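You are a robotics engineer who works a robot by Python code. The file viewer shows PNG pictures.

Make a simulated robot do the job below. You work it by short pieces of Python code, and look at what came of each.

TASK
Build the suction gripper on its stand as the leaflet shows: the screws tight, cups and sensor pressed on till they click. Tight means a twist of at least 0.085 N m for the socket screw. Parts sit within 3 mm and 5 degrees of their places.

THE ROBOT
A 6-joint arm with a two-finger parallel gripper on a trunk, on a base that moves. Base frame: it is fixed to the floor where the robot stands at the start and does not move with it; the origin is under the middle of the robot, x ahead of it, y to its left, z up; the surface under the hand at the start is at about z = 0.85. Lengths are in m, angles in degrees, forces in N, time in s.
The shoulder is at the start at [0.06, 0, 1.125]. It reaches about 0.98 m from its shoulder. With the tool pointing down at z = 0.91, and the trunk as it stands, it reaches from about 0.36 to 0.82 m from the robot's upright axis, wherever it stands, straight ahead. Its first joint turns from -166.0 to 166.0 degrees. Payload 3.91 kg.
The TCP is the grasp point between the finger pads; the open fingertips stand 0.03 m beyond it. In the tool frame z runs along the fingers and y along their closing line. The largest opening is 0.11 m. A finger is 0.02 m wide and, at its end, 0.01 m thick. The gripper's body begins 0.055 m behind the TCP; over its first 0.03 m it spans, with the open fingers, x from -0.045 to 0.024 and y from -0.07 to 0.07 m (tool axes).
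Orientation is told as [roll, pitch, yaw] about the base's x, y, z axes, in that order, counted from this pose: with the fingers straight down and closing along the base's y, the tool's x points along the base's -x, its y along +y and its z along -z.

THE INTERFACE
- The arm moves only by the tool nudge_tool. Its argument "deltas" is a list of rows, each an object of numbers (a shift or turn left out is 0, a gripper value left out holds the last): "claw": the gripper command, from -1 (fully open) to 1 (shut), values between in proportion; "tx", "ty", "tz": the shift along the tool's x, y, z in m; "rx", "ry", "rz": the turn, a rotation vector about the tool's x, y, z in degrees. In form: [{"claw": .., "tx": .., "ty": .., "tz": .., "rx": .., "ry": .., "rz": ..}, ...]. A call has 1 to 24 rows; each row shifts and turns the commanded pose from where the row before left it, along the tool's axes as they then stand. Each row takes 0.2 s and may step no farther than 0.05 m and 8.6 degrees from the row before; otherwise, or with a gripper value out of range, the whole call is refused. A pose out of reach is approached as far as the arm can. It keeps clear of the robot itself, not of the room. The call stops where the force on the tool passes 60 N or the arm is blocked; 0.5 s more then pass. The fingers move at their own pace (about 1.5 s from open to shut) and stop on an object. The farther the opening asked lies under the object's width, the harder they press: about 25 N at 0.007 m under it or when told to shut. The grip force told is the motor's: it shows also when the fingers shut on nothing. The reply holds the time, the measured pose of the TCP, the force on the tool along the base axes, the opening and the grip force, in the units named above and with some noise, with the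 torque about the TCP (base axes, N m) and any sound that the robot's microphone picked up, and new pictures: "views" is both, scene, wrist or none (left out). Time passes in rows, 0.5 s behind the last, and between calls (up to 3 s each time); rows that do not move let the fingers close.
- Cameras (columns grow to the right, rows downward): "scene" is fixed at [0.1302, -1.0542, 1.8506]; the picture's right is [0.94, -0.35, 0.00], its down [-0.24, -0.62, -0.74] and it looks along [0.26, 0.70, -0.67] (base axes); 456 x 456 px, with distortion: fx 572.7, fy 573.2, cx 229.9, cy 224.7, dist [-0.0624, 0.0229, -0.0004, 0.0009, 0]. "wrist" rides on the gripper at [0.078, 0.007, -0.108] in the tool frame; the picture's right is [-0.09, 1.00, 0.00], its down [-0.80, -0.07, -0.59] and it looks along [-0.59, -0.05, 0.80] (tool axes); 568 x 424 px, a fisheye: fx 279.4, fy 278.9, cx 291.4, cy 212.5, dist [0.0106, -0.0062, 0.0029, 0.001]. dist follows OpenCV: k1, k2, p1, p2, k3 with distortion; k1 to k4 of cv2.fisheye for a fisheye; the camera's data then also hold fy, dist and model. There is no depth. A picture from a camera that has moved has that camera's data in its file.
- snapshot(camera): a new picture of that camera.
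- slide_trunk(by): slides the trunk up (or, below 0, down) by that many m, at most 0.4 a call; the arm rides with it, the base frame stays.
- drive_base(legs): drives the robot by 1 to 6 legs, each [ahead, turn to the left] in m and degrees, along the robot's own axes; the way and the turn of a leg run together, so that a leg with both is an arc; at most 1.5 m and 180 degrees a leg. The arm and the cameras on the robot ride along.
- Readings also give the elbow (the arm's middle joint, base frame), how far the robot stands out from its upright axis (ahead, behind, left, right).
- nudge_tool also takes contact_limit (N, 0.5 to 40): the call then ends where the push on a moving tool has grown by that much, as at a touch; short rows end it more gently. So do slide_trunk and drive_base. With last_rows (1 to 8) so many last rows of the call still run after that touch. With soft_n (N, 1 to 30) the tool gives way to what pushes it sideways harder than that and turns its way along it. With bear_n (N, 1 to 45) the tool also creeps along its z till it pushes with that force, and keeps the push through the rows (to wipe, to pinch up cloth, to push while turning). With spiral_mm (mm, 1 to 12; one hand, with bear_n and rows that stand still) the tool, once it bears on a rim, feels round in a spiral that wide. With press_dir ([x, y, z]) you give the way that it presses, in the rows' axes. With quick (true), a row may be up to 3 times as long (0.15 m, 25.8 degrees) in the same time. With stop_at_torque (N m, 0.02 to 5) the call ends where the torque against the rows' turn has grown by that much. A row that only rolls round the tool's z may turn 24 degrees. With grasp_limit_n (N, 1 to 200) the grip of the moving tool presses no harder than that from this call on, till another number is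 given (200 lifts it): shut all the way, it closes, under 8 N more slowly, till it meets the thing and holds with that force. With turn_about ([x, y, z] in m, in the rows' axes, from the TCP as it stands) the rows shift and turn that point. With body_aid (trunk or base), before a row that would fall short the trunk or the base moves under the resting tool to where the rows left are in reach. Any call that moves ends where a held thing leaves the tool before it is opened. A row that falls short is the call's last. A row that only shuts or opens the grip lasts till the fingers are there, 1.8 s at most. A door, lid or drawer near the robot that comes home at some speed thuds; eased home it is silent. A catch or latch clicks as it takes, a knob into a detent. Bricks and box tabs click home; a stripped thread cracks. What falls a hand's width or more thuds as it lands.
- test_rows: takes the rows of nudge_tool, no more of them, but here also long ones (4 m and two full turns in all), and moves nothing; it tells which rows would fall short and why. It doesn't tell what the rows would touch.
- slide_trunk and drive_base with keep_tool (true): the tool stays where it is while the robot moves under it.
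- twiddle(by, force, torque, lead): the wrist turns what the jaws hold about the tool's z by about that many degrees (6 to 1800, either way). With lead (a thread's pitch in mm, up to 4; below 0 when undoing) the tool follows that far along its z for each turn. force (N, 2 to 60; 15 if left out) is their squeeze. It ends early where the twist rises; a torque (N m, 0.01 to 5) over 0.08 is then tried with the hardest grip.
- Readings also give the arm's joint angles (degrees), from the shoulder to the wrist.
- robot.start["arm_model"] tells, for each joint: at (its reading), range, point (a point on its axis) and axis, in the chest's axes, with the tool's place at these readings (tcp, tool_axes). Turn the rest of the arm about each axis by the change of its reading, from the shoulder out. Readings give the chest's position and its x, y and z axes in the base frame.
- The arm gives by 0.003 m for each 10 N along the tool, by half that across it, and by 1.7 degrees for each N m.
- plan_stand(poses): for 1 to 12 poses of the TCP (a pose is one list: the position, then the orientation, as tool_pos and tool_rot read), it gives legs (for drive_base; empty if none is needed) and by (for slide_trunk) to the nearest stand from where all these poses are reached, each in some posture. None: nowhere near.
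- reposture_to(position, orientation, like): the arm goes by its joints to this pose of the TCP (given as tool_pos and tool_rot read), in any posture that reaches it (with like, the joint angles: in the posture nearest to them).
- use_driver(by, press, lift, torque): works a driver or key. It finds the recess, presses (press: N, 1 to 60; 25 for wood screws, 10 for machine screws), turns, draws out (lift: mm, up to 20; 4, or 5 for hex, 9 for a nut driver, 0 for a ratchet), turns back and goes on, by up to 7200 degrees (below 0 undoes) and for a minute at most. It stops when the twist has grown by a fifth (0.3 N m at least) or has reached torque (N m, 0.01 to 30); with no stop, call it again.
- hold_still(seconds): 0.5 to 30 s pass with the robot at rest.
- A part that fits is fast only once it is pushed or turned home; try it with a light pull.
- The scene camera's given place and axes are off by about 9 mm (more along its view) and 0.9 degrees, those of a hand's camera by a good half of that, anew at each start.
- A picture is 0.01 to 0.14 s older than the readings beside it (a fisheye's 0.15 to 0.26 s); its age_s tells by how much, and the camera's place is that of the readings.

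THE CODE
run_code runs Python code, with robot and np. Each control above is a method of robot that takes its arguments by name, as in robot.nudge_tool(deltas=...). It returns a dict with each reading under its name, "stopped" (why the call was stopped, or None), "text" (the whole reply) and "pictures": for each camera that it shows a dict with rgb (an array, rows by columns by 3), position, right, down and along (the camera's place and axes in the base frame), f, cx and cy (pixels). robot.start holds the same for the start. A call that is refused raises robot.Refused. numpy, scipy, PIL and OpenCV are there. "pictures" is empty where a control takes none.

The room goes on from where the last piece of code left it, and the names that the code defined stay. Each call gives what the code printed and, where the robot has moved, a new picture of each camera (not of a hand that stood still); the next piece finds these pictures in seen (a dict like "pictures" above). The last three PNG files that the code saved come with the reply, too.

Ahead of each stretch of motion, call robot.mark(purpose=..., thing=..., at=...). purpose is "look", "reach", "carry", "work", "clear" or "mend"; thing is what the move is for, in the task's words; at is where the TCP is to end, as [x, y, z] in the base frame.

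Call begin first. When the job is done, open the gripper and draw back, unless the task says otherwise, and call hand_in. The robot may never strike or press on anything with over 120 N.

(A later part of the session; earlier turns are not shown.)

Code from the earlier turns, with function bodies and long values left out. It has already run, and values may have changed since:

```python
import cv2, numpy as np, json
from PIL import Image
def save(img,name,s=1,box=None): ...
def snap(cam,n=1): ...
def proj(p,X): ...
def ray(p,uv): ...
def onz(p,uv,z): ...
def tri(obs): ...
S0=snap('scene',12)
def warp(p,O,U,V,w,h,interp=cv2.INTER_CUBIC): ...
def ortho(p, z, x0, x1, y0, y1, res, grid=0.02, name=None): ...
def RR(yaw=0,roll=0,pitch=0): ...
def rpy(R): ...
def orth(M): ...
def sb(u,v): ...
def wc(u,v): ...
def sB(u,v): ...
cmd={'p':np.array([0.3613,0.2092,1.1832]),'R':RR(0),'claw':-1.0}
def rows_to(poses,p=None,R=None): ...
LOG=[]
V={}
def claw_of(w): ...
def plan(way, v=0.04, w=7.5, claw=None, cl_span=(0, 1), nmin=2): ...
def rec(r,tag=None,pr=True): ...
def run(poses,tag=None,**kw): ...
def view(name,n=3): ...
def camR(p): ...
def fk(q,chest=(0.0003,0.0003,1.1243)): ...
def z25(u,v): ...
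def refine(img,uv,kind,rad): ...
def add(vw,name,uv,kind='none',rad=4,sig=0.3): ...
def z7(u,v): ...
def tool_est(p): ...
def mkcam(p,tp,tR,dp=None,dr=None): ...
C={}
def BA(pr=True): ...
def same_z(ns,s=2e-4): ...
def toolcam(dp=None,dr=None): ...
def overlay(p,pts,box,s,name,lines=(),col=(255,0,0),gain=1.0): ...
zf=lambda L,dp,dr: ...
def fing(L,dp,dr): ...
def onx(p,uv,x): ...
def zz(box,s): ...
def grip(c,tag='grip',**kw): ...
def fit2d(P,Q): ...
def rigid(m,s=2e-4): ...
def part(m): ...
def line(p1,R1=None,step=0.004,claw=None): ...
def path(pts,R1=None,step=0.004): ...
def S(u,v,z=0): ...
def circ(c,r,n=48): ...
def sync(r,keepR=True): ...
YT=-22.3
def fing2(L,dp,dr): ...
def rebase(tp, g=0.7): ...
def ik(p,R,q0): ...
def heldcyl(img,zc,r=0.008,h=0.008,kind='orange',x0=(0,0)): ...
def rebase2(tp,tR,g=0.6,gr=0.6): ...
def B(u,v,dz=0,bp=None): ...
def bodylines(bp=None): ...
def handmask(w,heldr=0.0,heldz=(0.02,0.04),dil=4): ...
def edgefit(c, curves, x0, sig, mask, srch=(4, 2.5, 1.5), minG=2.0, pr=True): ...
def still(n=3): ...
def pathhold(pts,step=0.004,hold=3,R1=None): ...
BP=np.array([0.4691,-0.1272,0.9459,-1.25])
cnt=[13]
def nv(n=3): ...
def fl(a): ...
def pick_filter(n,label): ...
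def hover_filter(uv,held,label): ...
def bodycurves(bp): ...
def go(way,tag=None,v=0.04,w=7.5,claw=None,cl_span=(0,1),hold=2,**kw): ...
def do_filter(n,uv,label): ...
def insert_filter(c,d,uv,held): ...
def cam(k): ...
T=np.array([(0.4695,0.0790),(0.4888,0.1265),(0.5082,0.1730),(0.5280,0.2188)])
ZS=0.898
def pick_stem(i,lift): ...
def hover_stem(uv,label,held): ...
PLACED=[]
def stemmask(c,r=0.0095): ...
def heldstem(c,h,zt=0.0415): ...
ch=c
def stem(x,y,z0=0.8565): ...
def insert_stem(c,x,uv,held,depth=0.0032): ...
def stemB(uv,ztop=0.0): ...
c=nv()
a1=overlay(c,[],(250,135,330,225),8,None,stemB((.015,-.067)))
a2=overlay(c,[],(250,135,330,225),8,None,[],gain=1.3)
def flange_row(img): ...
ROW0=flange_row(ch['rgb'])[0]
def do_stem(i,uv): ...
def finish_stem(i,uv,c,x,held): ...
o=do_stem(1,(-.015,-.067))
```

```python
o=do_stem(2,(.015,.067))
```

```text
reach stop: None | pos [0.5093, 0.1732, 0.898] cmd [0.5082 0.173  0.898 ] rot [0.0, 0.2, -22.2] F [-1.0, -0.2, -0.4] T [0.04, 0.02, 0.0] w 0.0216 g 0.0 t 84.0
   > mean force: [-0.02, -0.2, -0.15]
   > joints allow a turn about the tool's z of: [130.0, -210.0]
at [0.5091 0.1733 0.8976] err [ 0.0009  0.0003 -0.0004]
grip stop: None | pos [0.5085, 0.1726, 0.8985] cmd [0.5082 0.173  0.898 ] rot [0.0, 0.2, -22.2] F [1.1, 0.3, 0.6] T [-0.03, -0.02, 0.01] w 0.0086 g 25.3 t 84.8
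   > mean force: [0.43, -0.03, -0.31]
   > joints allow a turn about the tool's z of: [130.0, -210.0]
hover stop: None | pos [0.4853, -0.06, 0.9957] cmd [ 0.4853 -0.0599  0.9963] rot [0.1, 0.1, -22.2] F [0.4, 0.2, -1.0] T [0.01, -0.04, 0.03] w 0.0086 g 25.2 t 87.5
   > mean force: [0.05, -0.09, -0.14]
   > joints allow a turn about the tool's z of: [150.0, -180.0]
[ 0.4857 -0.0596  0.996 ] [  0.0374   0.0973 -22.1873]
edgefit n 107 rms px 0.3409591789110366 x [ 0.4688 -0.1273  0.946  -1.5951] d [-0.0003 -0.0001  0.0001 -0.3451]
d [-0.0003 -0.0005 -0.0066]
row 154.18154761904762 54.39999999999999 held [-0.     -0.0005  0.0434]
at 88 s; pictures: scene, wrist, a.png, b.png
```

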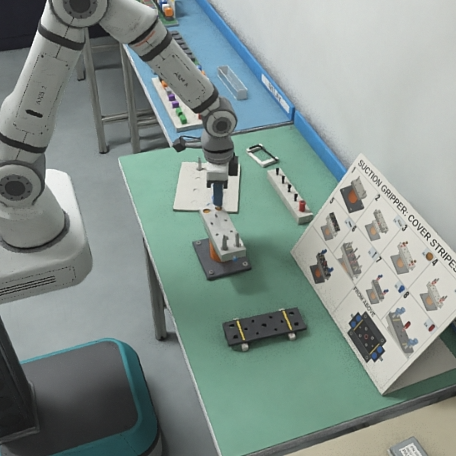

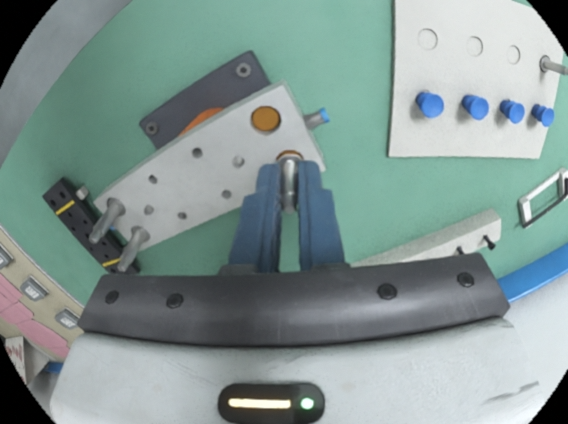

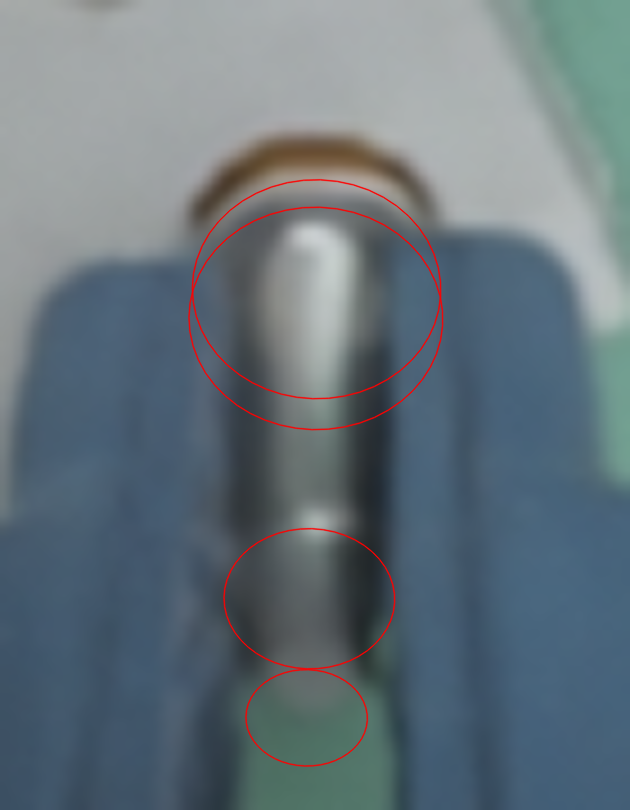

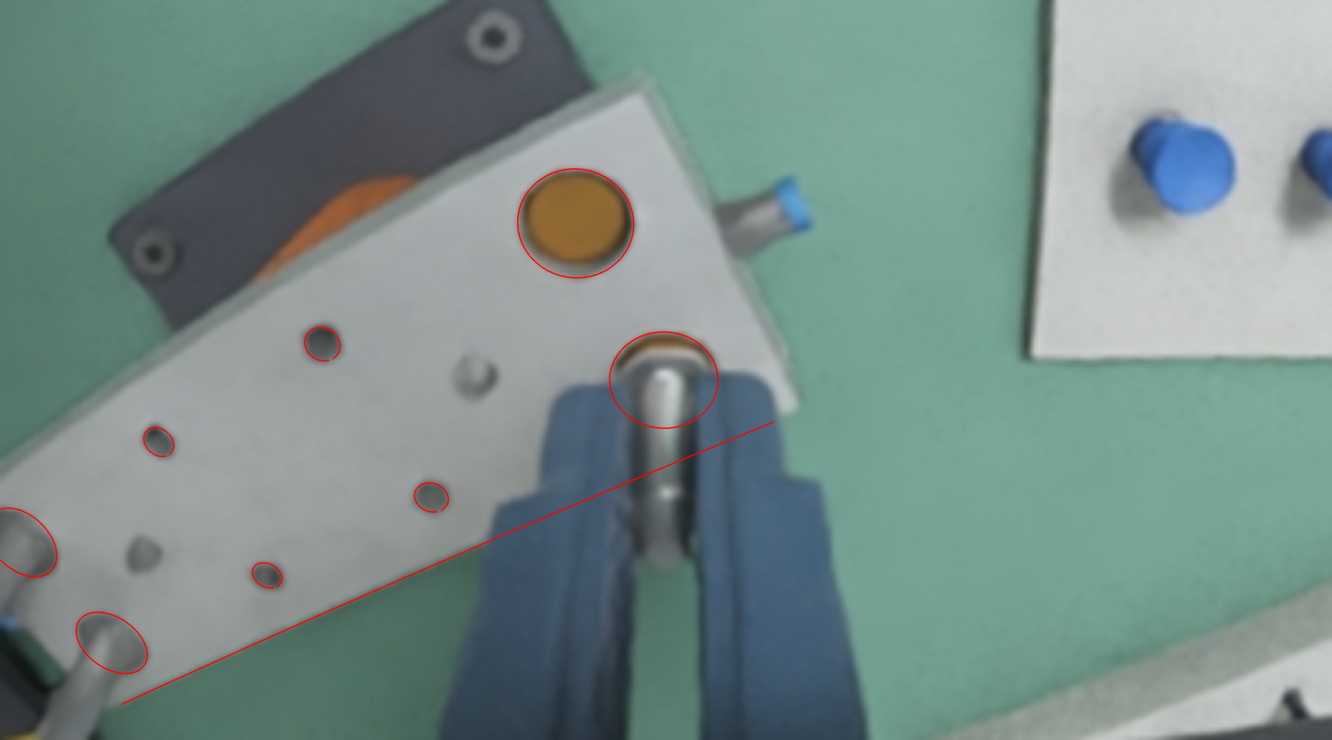

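```python
c,x,held=o;held[0]=0.0006;held[1]=-0.0003
finish_stem(2,(.015,.067),c,x,held)
```

```text
d [ 0.0008 -0.001  -0.0066]
insert stop: None | pos [0.4852, -0.0616, 0.9855] cmd [ 0.4861 -0.0609  0.9854] rot [0.1, 0.1, -22.2] F [0.0, 0.3, -0.9] T [-0.04, 0.0, -0.01] w 0.0086 g 24.8 t 89.2
   > mean force: [0.16, -0.02, -0.2]
   > joints allow a turn about the tool's z of: [160.0, -180.0]
edgefit n 108 rms px 0.4090428214459855 x [ 0.4691 -0.1278  0.9458 -1.6154] d [-0.     -0.0006 -0.0001 -0.3654]
[ 0.4861 -0.0613  0.9856] left [0.0006 0.     0.0036]
open stop: None | pos [0.4853, -0.0616, 0.9853] cmd [ 0.4861 -0.0609  0.9854] rot [0.1, 0.1, -22.2] F [1.0, -0.1, -0.4] T [-0.02, -0.01, -0.02] w 0.0226 g 0.1 t 89.8
   > mean force: [-0.21, 0.01, -0.06]
   > joints allow a turn about the tool's z of: [160.0, -180.0]
at 90 s; pictures: scene, wrist, a.png, b.png
```

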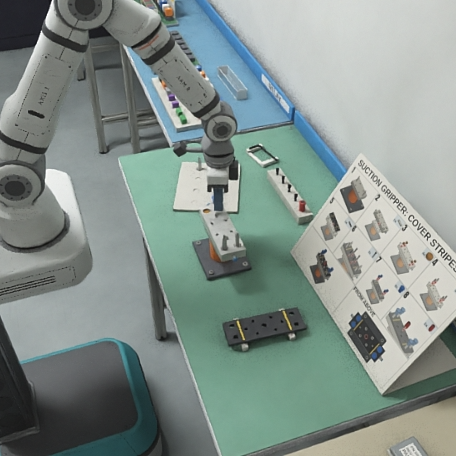

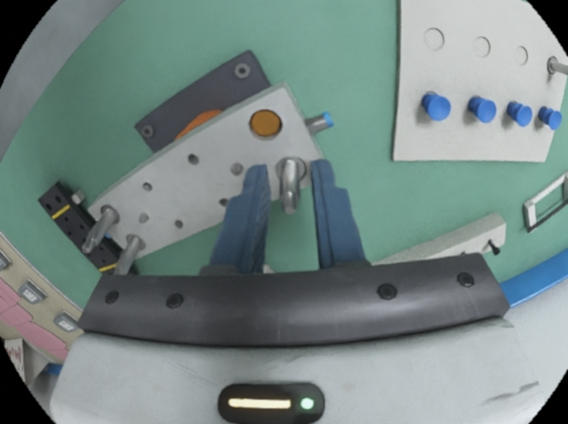

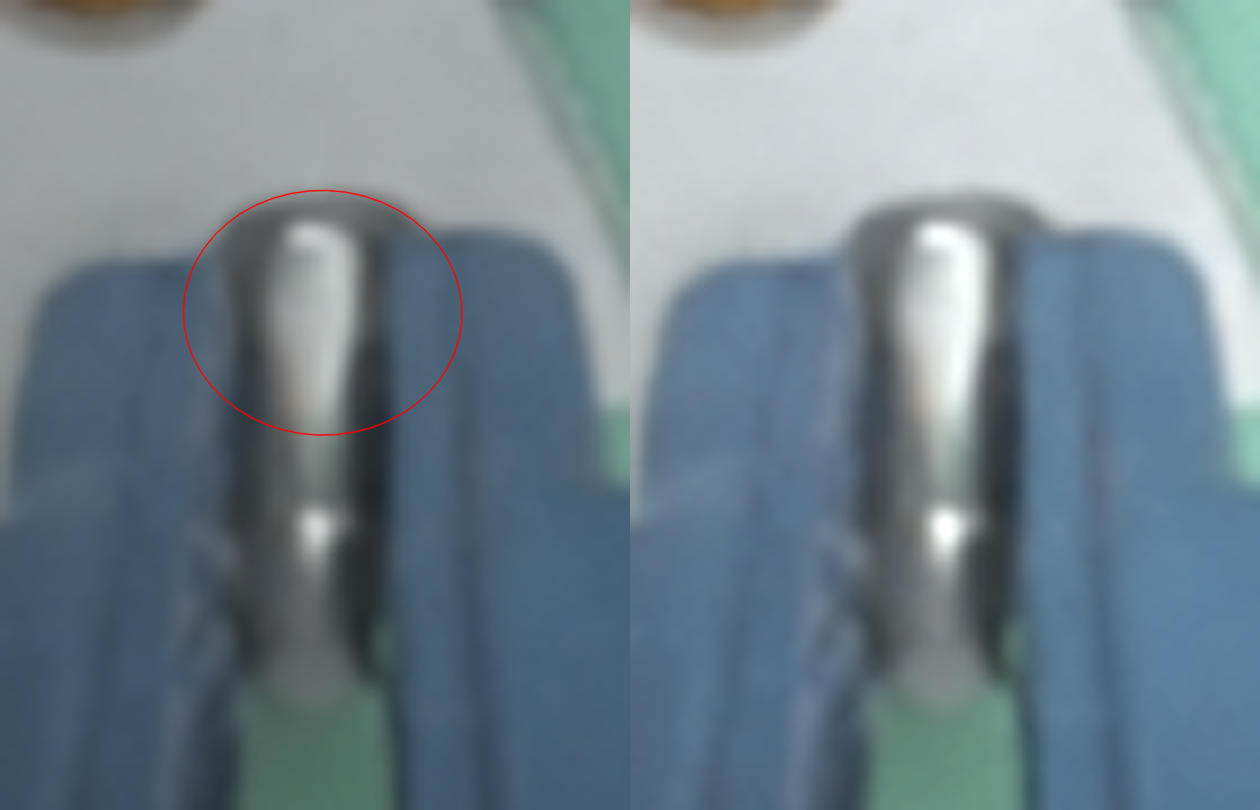

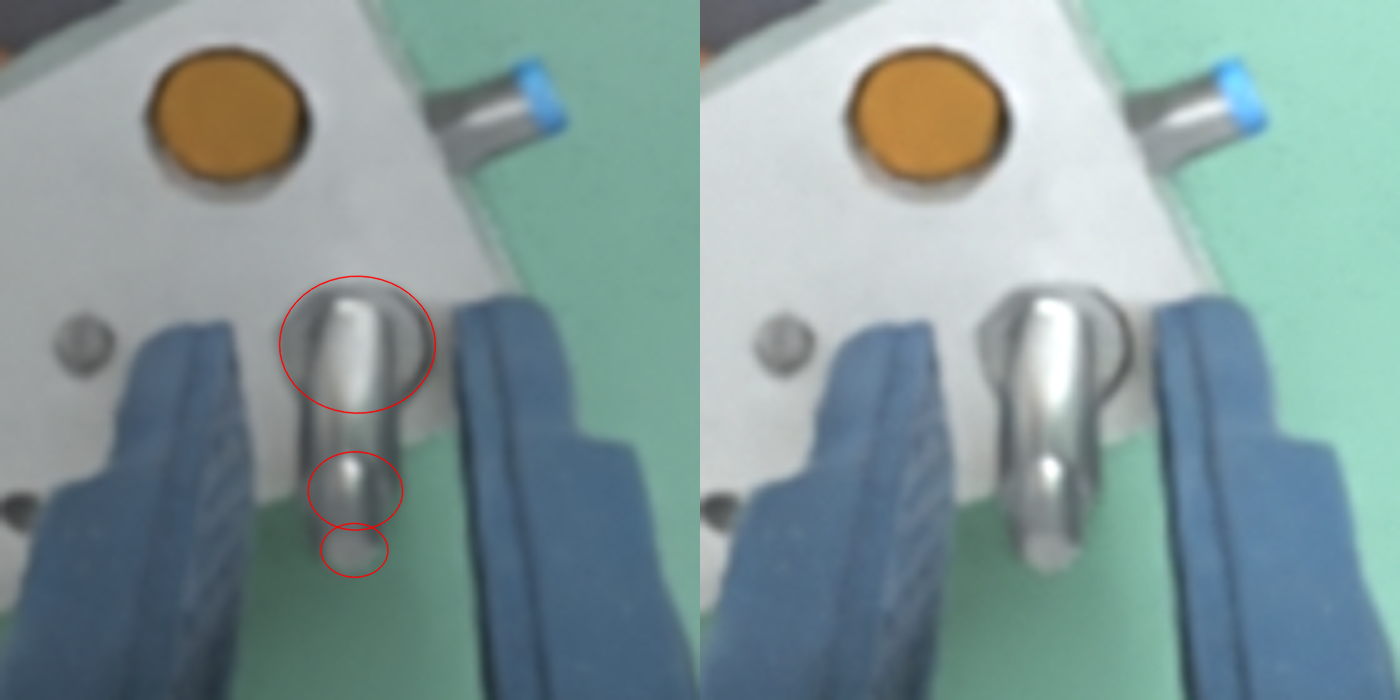

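```python
def hover_stem(uv,label,held):
    tgt=B(*uv)-RR(YT)@held;p0=cmd['p'].copy()
    robot.mark(purpose='carry',thing=label+' into its pocket',at=fl(tgt))
    mid=np.array([0.472,0.04,1.012])
    go([(p0+[0,0,0.058],RR(YT)),(mid,RR(YT)),(tgt+[0,0.012,0.018],RR(YT)),(tgt+[0,0,0.008],RR(YT))],'hover',v=0.035)
    c=nv();print(c['tp'],rpy(c['tR']))
    x=edgefit(c,bodycurves,BP,[.002,.002,.001,0.3],handmask(0.009,0.01,(0,0.05))|stemmask(c));d=B(*uv,0,x)-(c['tp']+c['tR']@held);print('d',d)
    return c,d,x
o=do_stem(3,(-.015,.067))
```

```text
reach stop: None | pos [0.527, 0.2176, 0.8995] cmd [0.528  0.2188 0.898 ] rot [0.1, 0.1, -22.2] F [-0.4, -0.2, 0.8] T [0.0, 0.0, 0.0] w 0.0226 g 0.1 t 93.1
   > mean force: [0.08, 0.18, 0.33]
   > joints allow a turn about the tool's z of: [120.0, -220.0]
at [0.5271 0.2184 0.8987] err [-0.0009 -0.0004  0.0007]
grip stop: None | pos [0.5269, 0.2182, 0.8985] cmd [0.528  0.2188 0.898 ] rot [0.1, 0.1, -22.2] F [0.1, 1.2, 0.7] T [0.01, 0.02, -0.01] w 0.0083 g 24.9 t 93.9
   > mean force: [-0.16, -0.05, 0.35]
   > joints allow a turn about the tool's z of: [120.0, -220.0]
hover stop: None | pos [0.4557, -0.0591, 0.9989] cmd [ 0.4553 -0.0592  0.9982] rot [0.1, 0.1, -22.2] F [0.1, -0.3, -0.6] T [0.0, 0.03, 0.0] w 0.0083 g 25.1 t 97.0
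   > mean force: [0.3, -0.4, -0.29]
   > joints allow a turn about the tool's z of: [160.0, -180.0]
[ 0.4554 -0.0591  0.9985] [  0.0107   0.0952 -22.2137]
edgefit n 78 rms px 0.3600987664943531 x [ 0.4692 -0.1271  0.9454 -1.7441] d [ 0.0001  0.0001 -0.0005 -0.4941]
d [ 0.0007  0.     -0.0087]
row 156.57194244604315 93.19999999999999 held [-0.0019 -0.0005  0.0443]
at 97 s; pictures: scene, wrist, a.png, b.png
```

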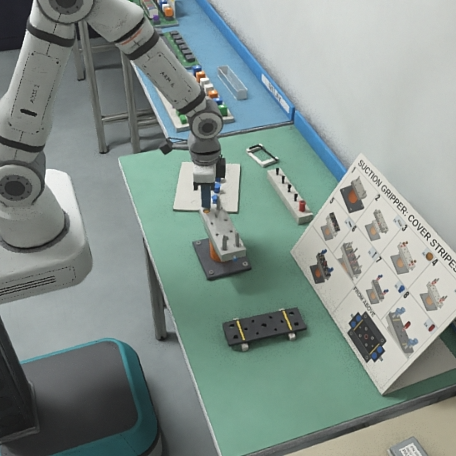

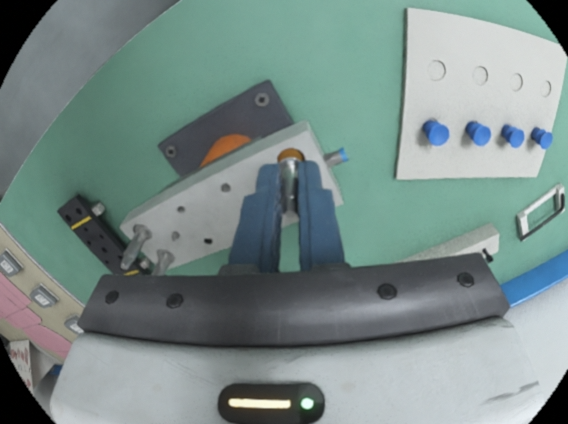

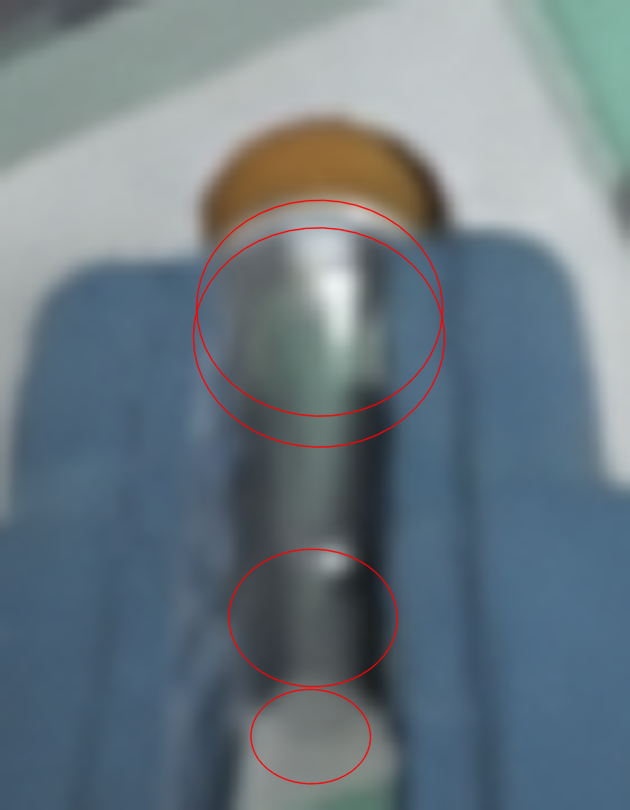

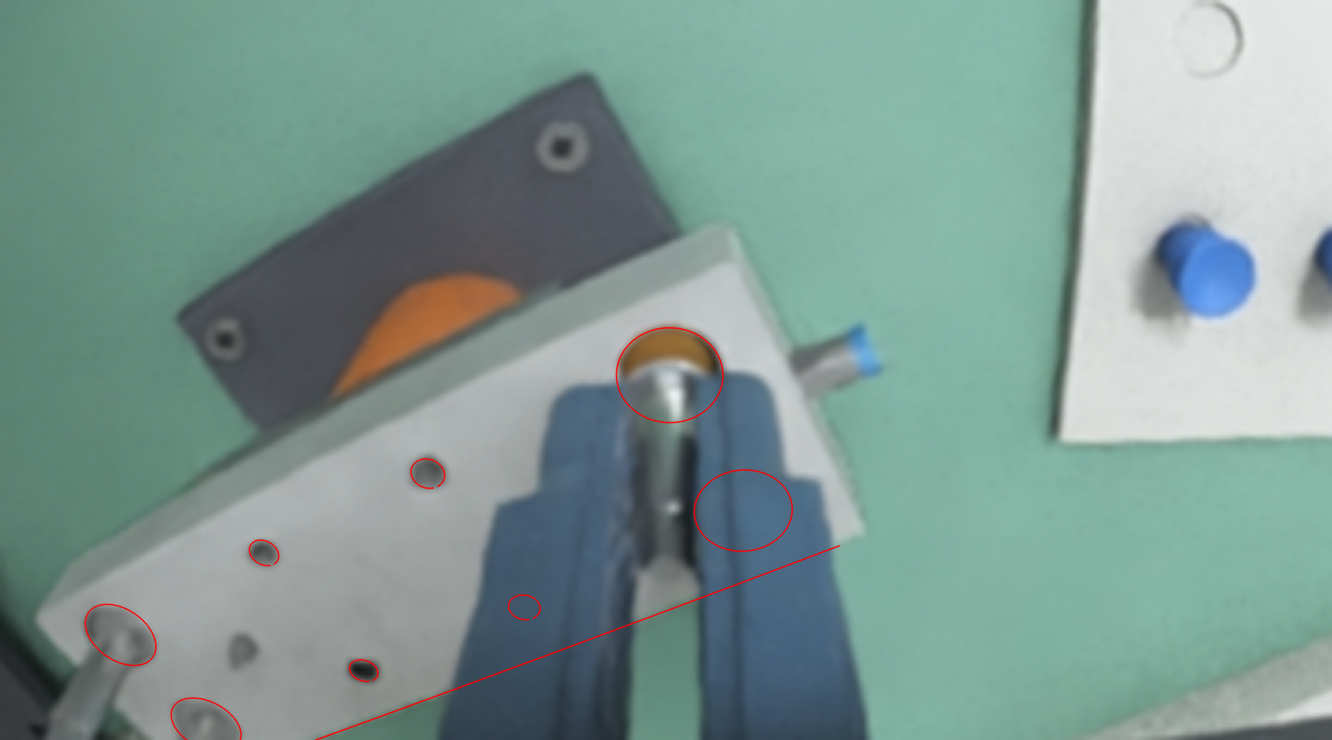

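```python
c,x,held=o;held[0]=-0.0016;held[1]=-0.0003
finish_stem(3,(-.015,.067),c,x,held)
```

```text
d [-0.0004  0.0003 -0.0087]
insert stop: None | pos [0.4553, -0.0583, 0.9874] cmd [ 0.4549 -0.0589  0.9861] rot [0.1, 0.1, -22.2] F [-0.4, 0.1, 0.1] T [0.0, 0.04, 0.0] w 0.0083 g 25.1 t 98.9
   > mean force: [-0.17, -0.27, -0.41]
   > joints allow a turn about the tool's z of: [160.0, -180.0]
edgefit n 74 rms px 0.334461999959571 x [ 0.469  -0.1271  0.946  -1.7167] d [-0.0001  0.0001  0.0001 -0.4667]
[ 0.4553 -0.0586  0.9862] left [-0.0005 -0.0002  0.0041]
open stop: None | pos [0.4555, -0.0582, 0.9872] cmd [ 0.4549 -0.0589  0.9861] rot [0.1, 0.1, -22.2] F [-0.4, 0.7, -1.0] T [0.01, 0.01, 0.01] w 0.0226 g 0.1 t 99.7
   > mean force: [0.25, 0.18, -0.05]
   > joints allow a turn about the tool's z of: [160.0, -180.0]
at 100 s; pictures: scene, wrist, a.png, b.png
```

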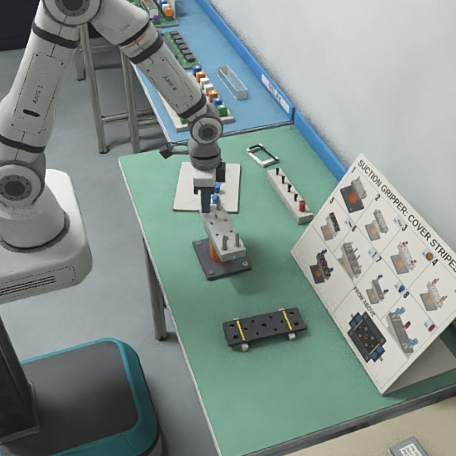

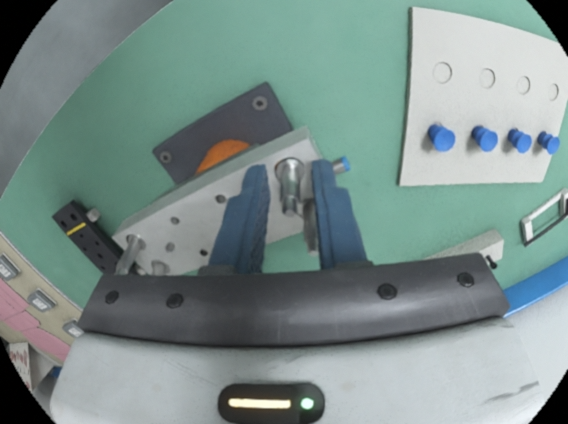

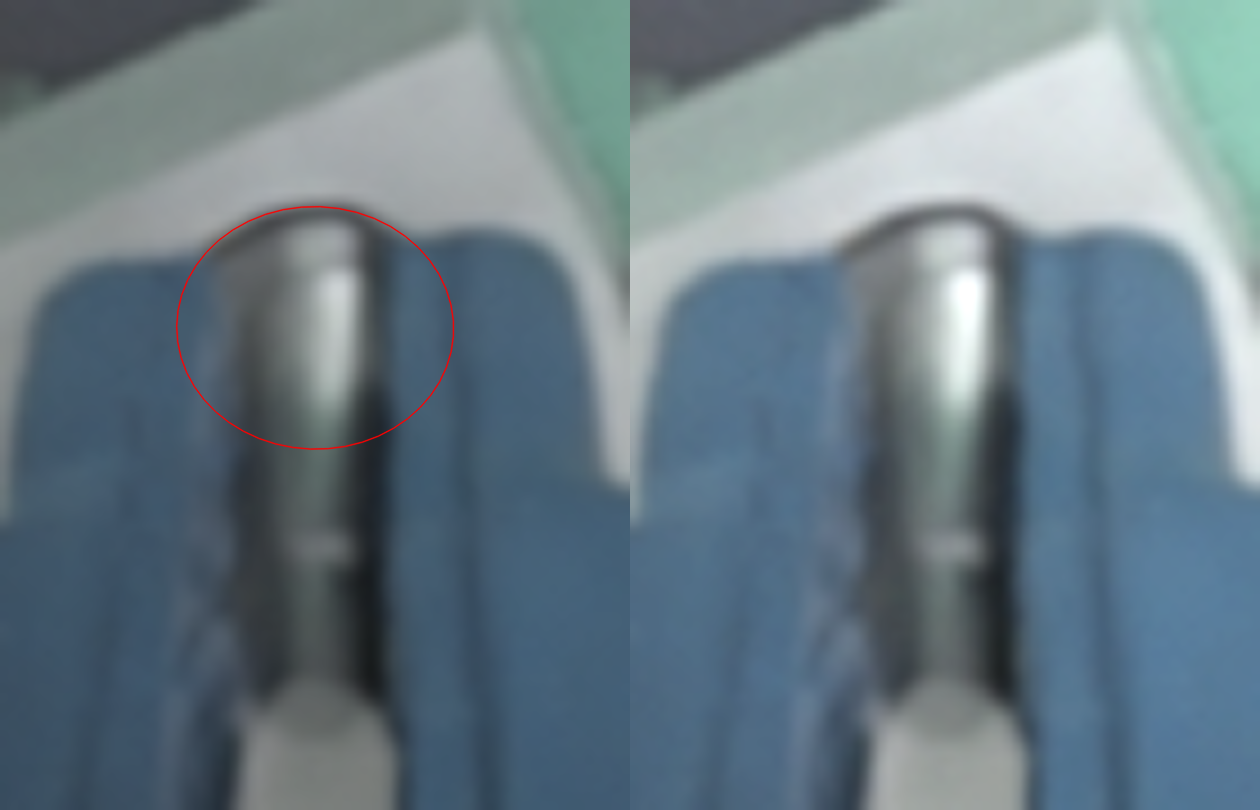

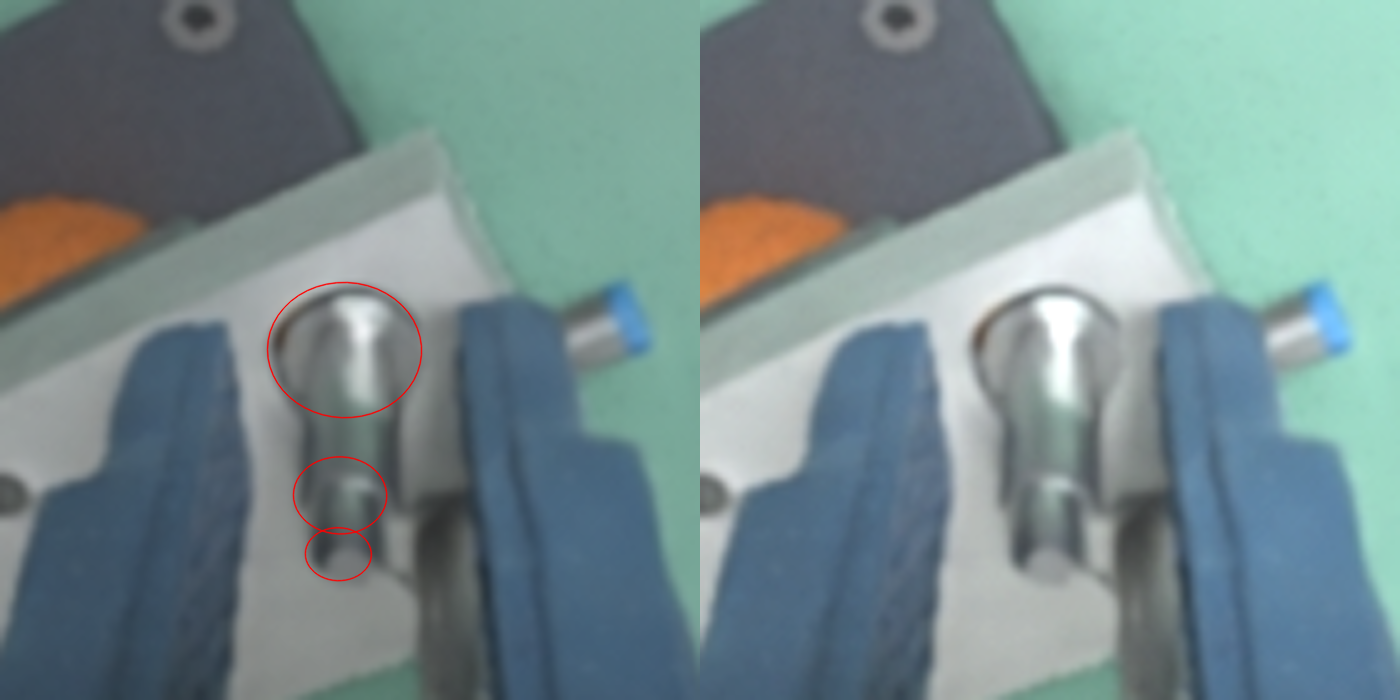

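```python
ks=[k for k in V if k!='s' and abs(V[k]['cp'][1]+0.194)<0.002];print([(k,np.round(V[k]['cp'],3)) for k in ks])
ortho(cam('v27'),0.868,0.36,0.58,-0.45,-0.29,0.00022,0.02,'a.png');
ortho(C['s'],0.868,0.36,0.58,-0.45,-0.29,0.00022,0.02,'b.png');
save(S0['rgb'],'c.png',12,(215,298,315,360))
```

```text
[('v22', array([ 0.453, -0.193,  0.988])), ('v23', array([ 0.453, -0.193,  0.976])), ('v24', array([ 0.453, -0.193,  0.976])), ('v27', array([ 0.482, -0.194,  0.987])), ('v28', array([ 0.482, -0.194,  0.978])), ('v29', array([ 0.482, -0.194,  0.978])), ('v32', array([ 0.483, -0.194,  0.998])), ('v33', array([ 0.481, -0.193,  0.988])), ('v34', array([ 0.481, -0.193,  0.986])), ('v35', array([ 0.481, -0.193,  0.986])), ('v38', array([ 0.452, -0.193,  0.997])), ('v39', array([ 0.452, -0.193,  0.986])), ('v40', array([ 0.452, -0.193,  0.986]))]
at 100 s; pictures: a.png, b.png, c.png
```

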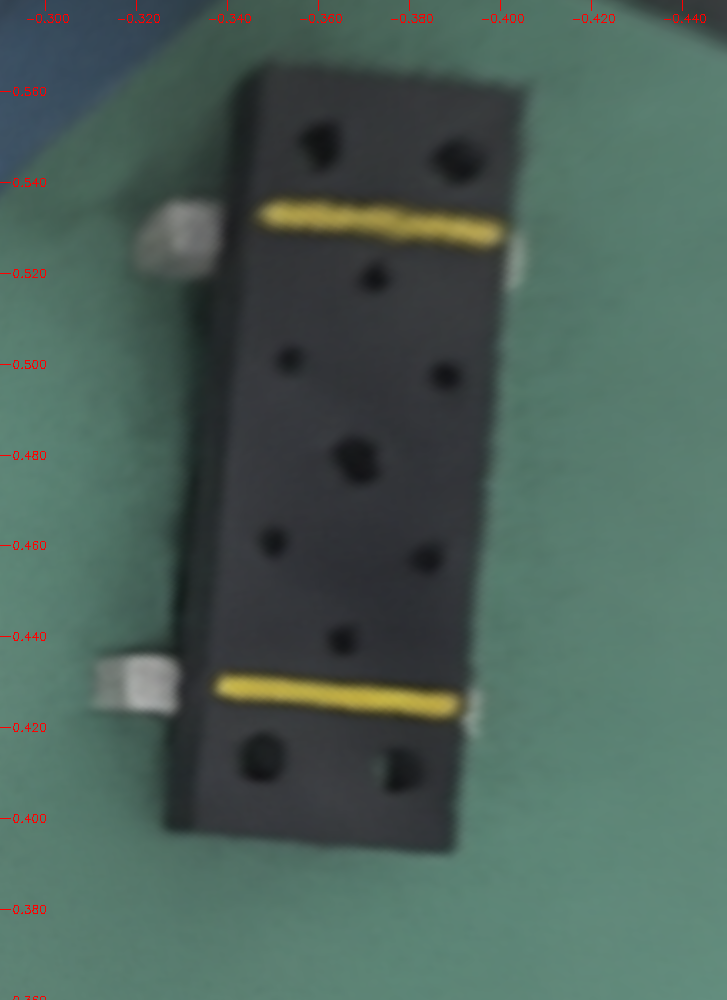

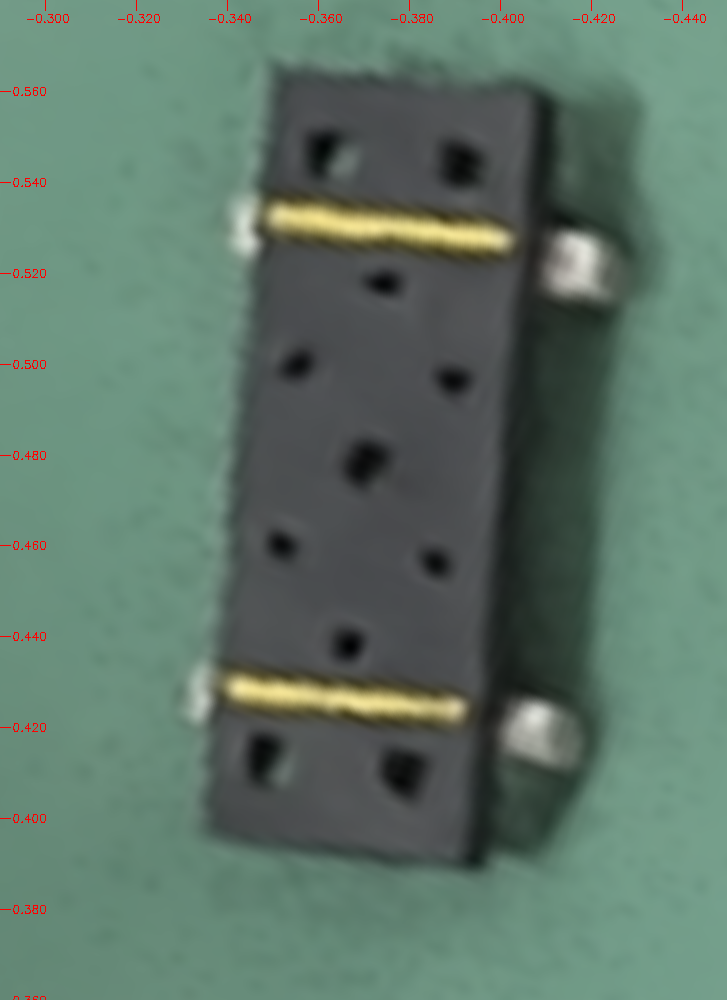

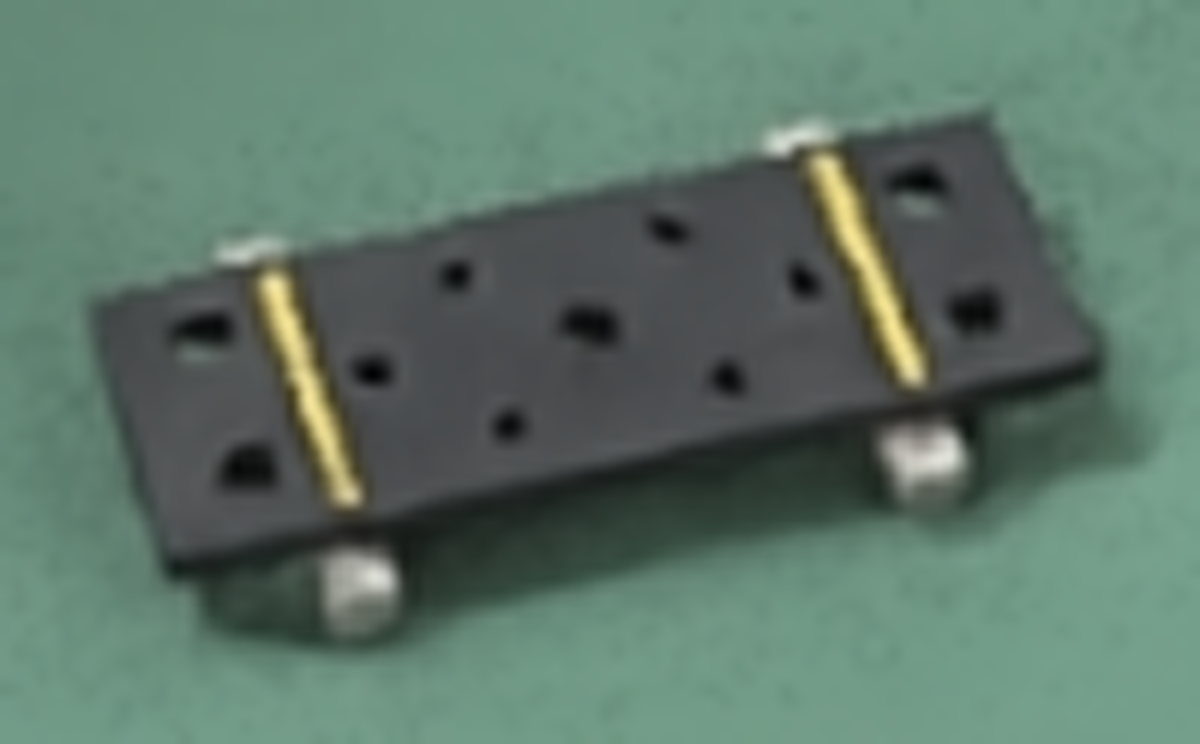

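```python
robot.mark(purpose='reach',thing='cover (leaflet step 5)',at=[0.4787,-0.369,0.892])
p0=cmd['p'].copy()
go([(np.array([p0[0],p0[1],1.028]),RR(YT)),((0.463,-0.17,1.04),RR(-15)),((0.474,-0.30,1.02),RR(-7)),((0.4787,-0.369,0.935),RR(-5))],'cover hover',v=0.038,claw=claw_of(0.08),cl_span=(0.25,1))
c=nv();print(c['tp'],rpy(c['tR']))
def covercurves(x,outline=True):
    l=[circ(B(u,v,0,x),0.0052,24)[:-1] for u in(-.015,.015) for v in(-.067,.067)]+[circ(B(u,v,0,x),0.003,16)[:-1] for u in(-.017,.017) for v in(-.02,.02)]+[circ(B(0,v,0,x),0.003,16)[:-1] for v in(-.04,.04)]+[circ(B(0,0,0,x),0.005,24)[:-1]]
    if outline:
        for u in(-.03,.03):
            q=np.linspace((u,-.08),(u,.08),40);l.append(B(q[:,0],q[:,1],0,x))
    return l
CV=edgefit(c,covercurves,[0.4787,-0.369,0.868,-95],[.003,.003,.003,2],handmask(0.08),minG=1.0)
overlay(c,[],(170,0,420,270),4,'a.png',covercurves(CV),gain=1.8);
```

```text
cover hover stop: None | pos [0.4775, -0.3689, 0.9354] cmd [ 0.4787 -0.369   0.935 ] rot [0.2, 0.1, -4.8] F [0.0, -0.3, 0.7] T [0.01, 0.01, -0.04] w 0.0801 g 0.0 t 102.8
   > mean force: [0.01, -0.26, 0.14]
   > joints allow a turn about the tool's z of: [210.0, -130.0]
[ 0.479  -0.369   0.9354] [ 0.1803  0.1404 -4.7696]
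edgefit n 279 rms px 0.6643210880906939 x [  0.4791  -0.3678   0.8696 -95.4194] d [ 0.0004  0.0012  0.0016 -0.4194]
at 103 s; pictures: scene, wrist, a.png
```

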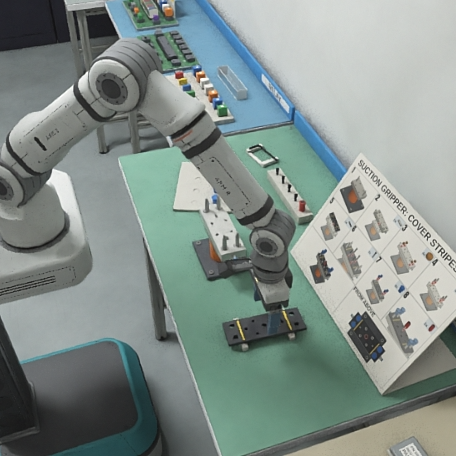

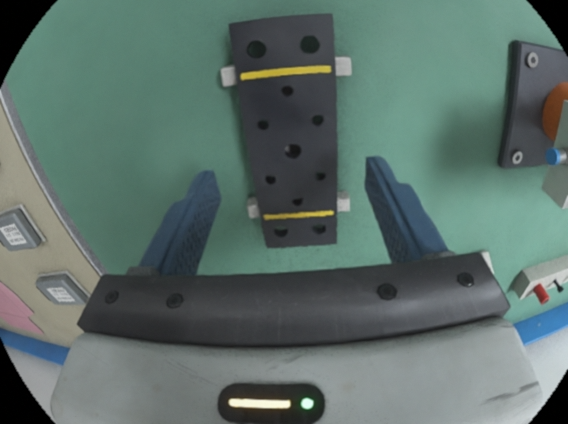

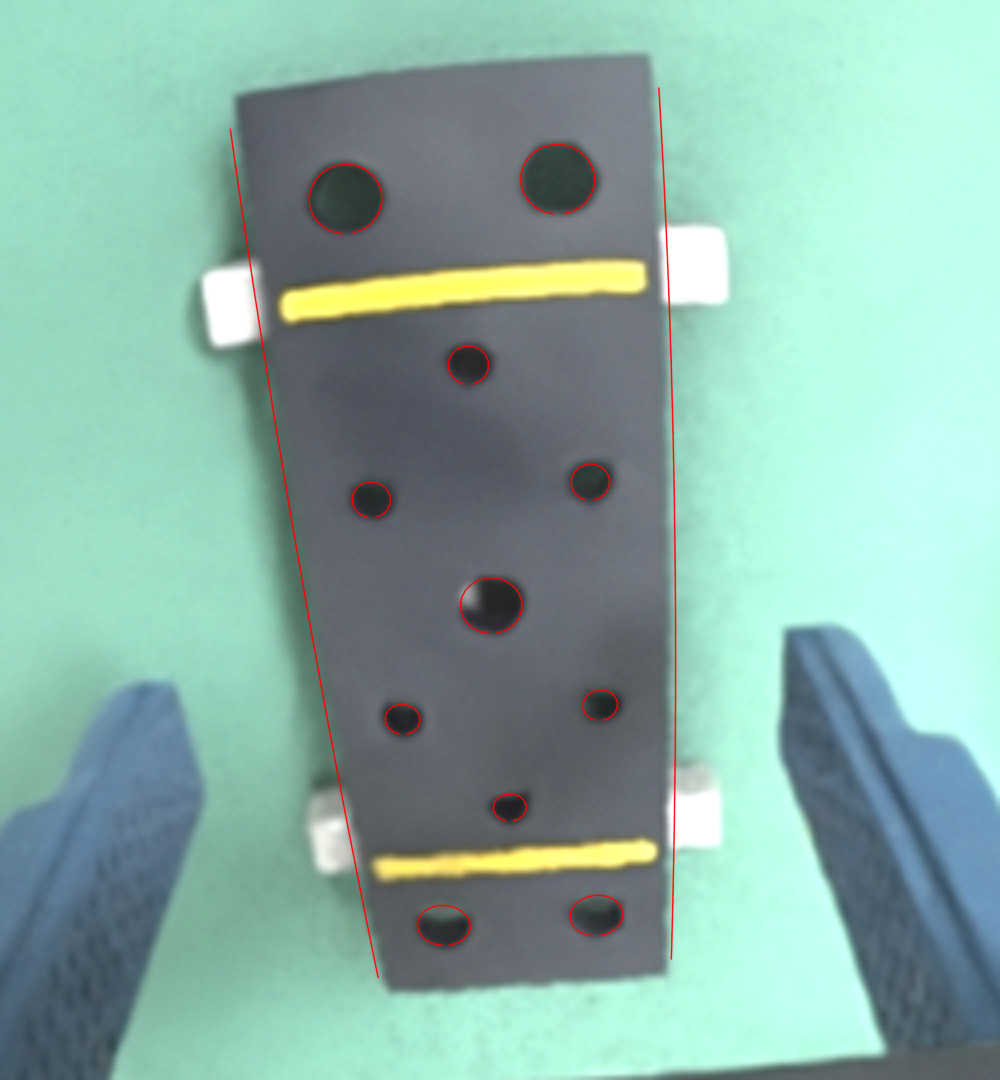

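```python
def covercurves(x,hw=0.029):
    l=[circ(B(u,v,0,x),0.0052,24)[:-1] for u in(-.015,.015) for v in(-.067,.067)]+[circ(B(u,v,0,x),0.003,16)[:-1] for u in(-.017,.017) for v in(-.02,.02)]+[circ(B(0,v,0,x),0.003,16)[:-1] for v in(-.04,.04)]+[circ(B(0,0,0,x),0.005,24)[:-1]]
    if hw:
        for u in(-hw,hw):
            q=np.linspace((u,-.08),(u,.08),30);l.append(B(q[:,0],q[:,1],0,x))
    return l
y=edgefit(c,lambda y:covercurves(y[:4],y[4]),np.r_[CV,0.029],[.003,.003,.003,2,.002],handmask(0.08),minG=1.0);CV=y[:4];HW=y[4]
et=c['tp']-cmd['p'];g=np.array([CV[0],CV[1],CV[2]-0.008+0.0012+0.0308])-0.5*et;print(g)
go([(g,RR(CV[3]+90-0.1))],'down',v=0.018,hold=0)
grip(1);c=nv();print(c['tp'],rpy(c['tR']))
y=edgefit(c,lambda y:covercurves(y[:4],y[4]),np.r_[CV,HW],[.003,.003,.002,2,.001],handmask(0.056),minG=1.0)
def inhand(c,y): return c['tR'].T@(y[:3]-c['tp']),y[3]-rpy(c['tR'])[2]
print(inhand(c,y))
overlay(c,[],(170,0,420,270),4,'a.png',covercurves(y[:4],y[4]),gain=1.8);
```

```text
edgefit n 269 rms px 0.4428843276917708 x [  0.4788  -0.3677   0.8703 -95.4527   0.029 ] d [-0.0002  0.0001  0.0007 -0.0333 -0.    ]
[ 0.4787 -0.3677  0.8941]
down stop: None | pos [0.478, -0.3696, 0.894] cmd [ 0.4787 -0.3677  0.8941] rot [0.1, 0.1, -5.3] F [-0.6, -0.5, 0.3] T [0.0, -0.02, -0.02] w 0.0801 g 0.0 t 104.2
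   > joints allow a turn about the tool's z of: [200.0, -130.0]
grip stop: None | pos [0.4782, -0.3696, 0.8943] cmd [ 0.4787 -0.3677  0.8941] rot [0.2, 0.1, -5.3] F [-1.2, 0.3, 0.8] T [0.03, -0.01, 0.0] w 0.0578 g 24.9 t 105.5
   > mean force: [-0.33, 0.08, 0.06]
   > joints allow a turn about the tool's z of: [200.0, -130.0]
[ 0.4788 -0.369   0.8945] [ 0.1692  0.1491 -5.2825]
edgefit n 204 rms px 0.5676166505823179 x [  0.478   -0.369    0.8695 -95.3704   0.029 ] d [-0.0009 -0.0013 -0.0008  0.0823 -0.    ]
(array([ 0.0008, -0.0002,  0.025 ]), np.float64(-90.08792613151634))
at 106 s; pictures: scene, wrist, a.png
```

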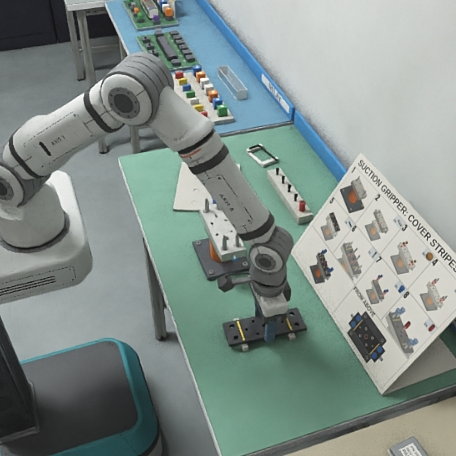

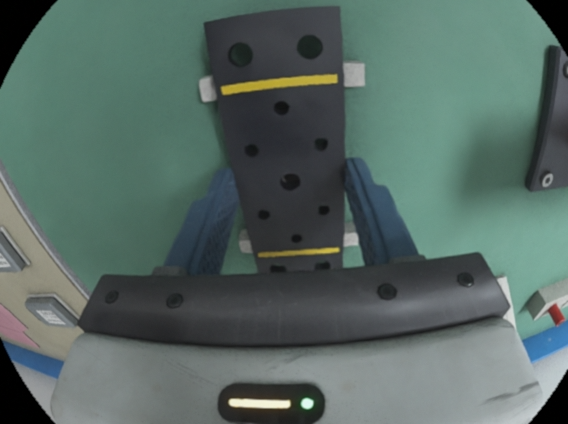

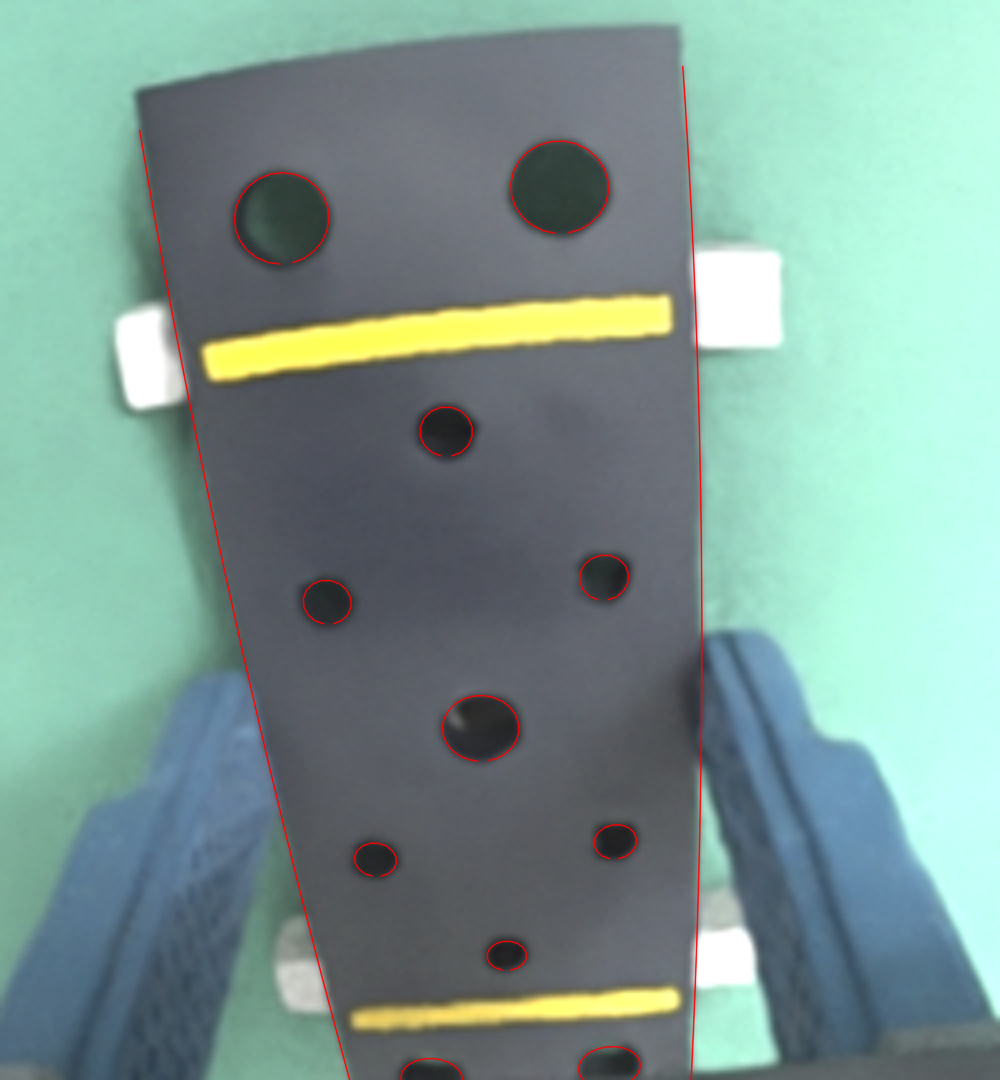

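```python
def bodycurves(bp):
    l=[circ(B(u,v,0,bp),0.0031,24)[:-1] for u in(-.017,.017) for v in(-.02,.02)]
    q=np.linspace((.029,-.08),(.029,.08),25);l.append(B(q[:,0],q[:,1],0,bp))
    return l
PL=list(PLACED);PLACED[:]=[];X=[]
for k in ('v19','v24','v27','v29','v32','v34','v38','v39','v43','v44'):
    cc=cam(k);PLACED[:]=PL[:2] if int(k[1:])>40 else []
    X.append(edgefit(cc,bodycurves,BP,[.002,.002,.0007,0.5],handmask(V[k]['rd']['gripper_width'],0.01,(0,0.05))|stemmask(cc),pr=False))
PLACED[:]=PL;X=np.array(X);print(X,X.mean(0));BP=X.mean(0)
CH,CY=inhand(c,y)
tg=np.array([0.4695,-0.1273,1.021]);YC=-91.4
robot.mark(purpose='carry',thing='cover onto the stems and dowels',at=[0.4695,-0.1273,0.979])
p0=cmd['p'].copy()
go([(p0+[0,0,0.06],RR(-7)),((0.475,-0.31,1.035),RR(-35)),((0.470,-0.17,1.042),RR(-84)),(tg+[0,-0.003,0.011],RR(YC)),(tg,RR(YC))],'cover over',v=0.035,w=7.2,hold=3)
c=nv();print(c['tp'],rpy(c['tR']))
def heldcover(c): return np.r_[c['tp']+c['tR']@CH,rpy(c['tR'])[2]+CY]
y=edgefit(c,covercurves,heldcover(c),[.002,.002,.002,1],handmask(0.056),minG=1.0);print(inhand(c,y))
overlay(c,[],(170,0,420,270),4,'a.png',[circ(B(u,.067,0.0375),0.003) for u in(-.015,.015)],gain=1.6);
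overlay(c,[],(205,20,345,85),9,'b.png',[],gain=1.5);
save(snap('scene')['rgb'],'c.png',8,(170,170,290,290))
```

```text
[[ 0.4695 -0.1268  0.9466 -1.5182]
 [ 0.4691 -0.1267  0.946  -1.4873]
 [ 0.4691 -0.1273  0.9467 -1.4519]
 [ 0.469  -0.1274  0.9467 -1.4734]
 [ 0.4688 -0.1273  0.9461 -1.4445]
 [ 0.469  -0.1269  0.9465 -1.4528]
 [ 0.4692 -0.1267  0.9461 -1.4547]
 [ 0.4693 -0.1265  0.9462 -1.6045]
 [ 0.4687 -0.127   0.9464 -1.4736]
 [ 0.469  -0.1275  0.9463 -1.4316]] [ 0.4691 -0.127   0.9463 -1.4792]
cover over stop: None | pos [0.4698, -0.1284, 1.0203] cmd [ 0.4695 -0.1273  1.021 ] rot [0.1, -0.1, -90.9] F [-0.7, -0.2, -2.2] T [0.03, 0.01, -0.01] w 0.0578 g 25.1 t 109.4
   > mean force: [0.54, -0.19, -2.17]
   > joints allow a turn about the tool's z of: [100.0, -240.0]
[ 0.4694 -0.1276  1.021 ] [  0.1328  -0.0901 -90.9995]
edgefit n 180 rms px 0.6114619933429489 x [   0.4693   -0.1272    0.9955 -181.3268] d [-0.     -0.0003 -0.0005 -0.2394]
(array([ 0.0005, -0.0002,  0.0255]), np.float64(-90.32731257761988))
at 109 s; pictures: scene, wrist, a.png, b.png, c.png
```

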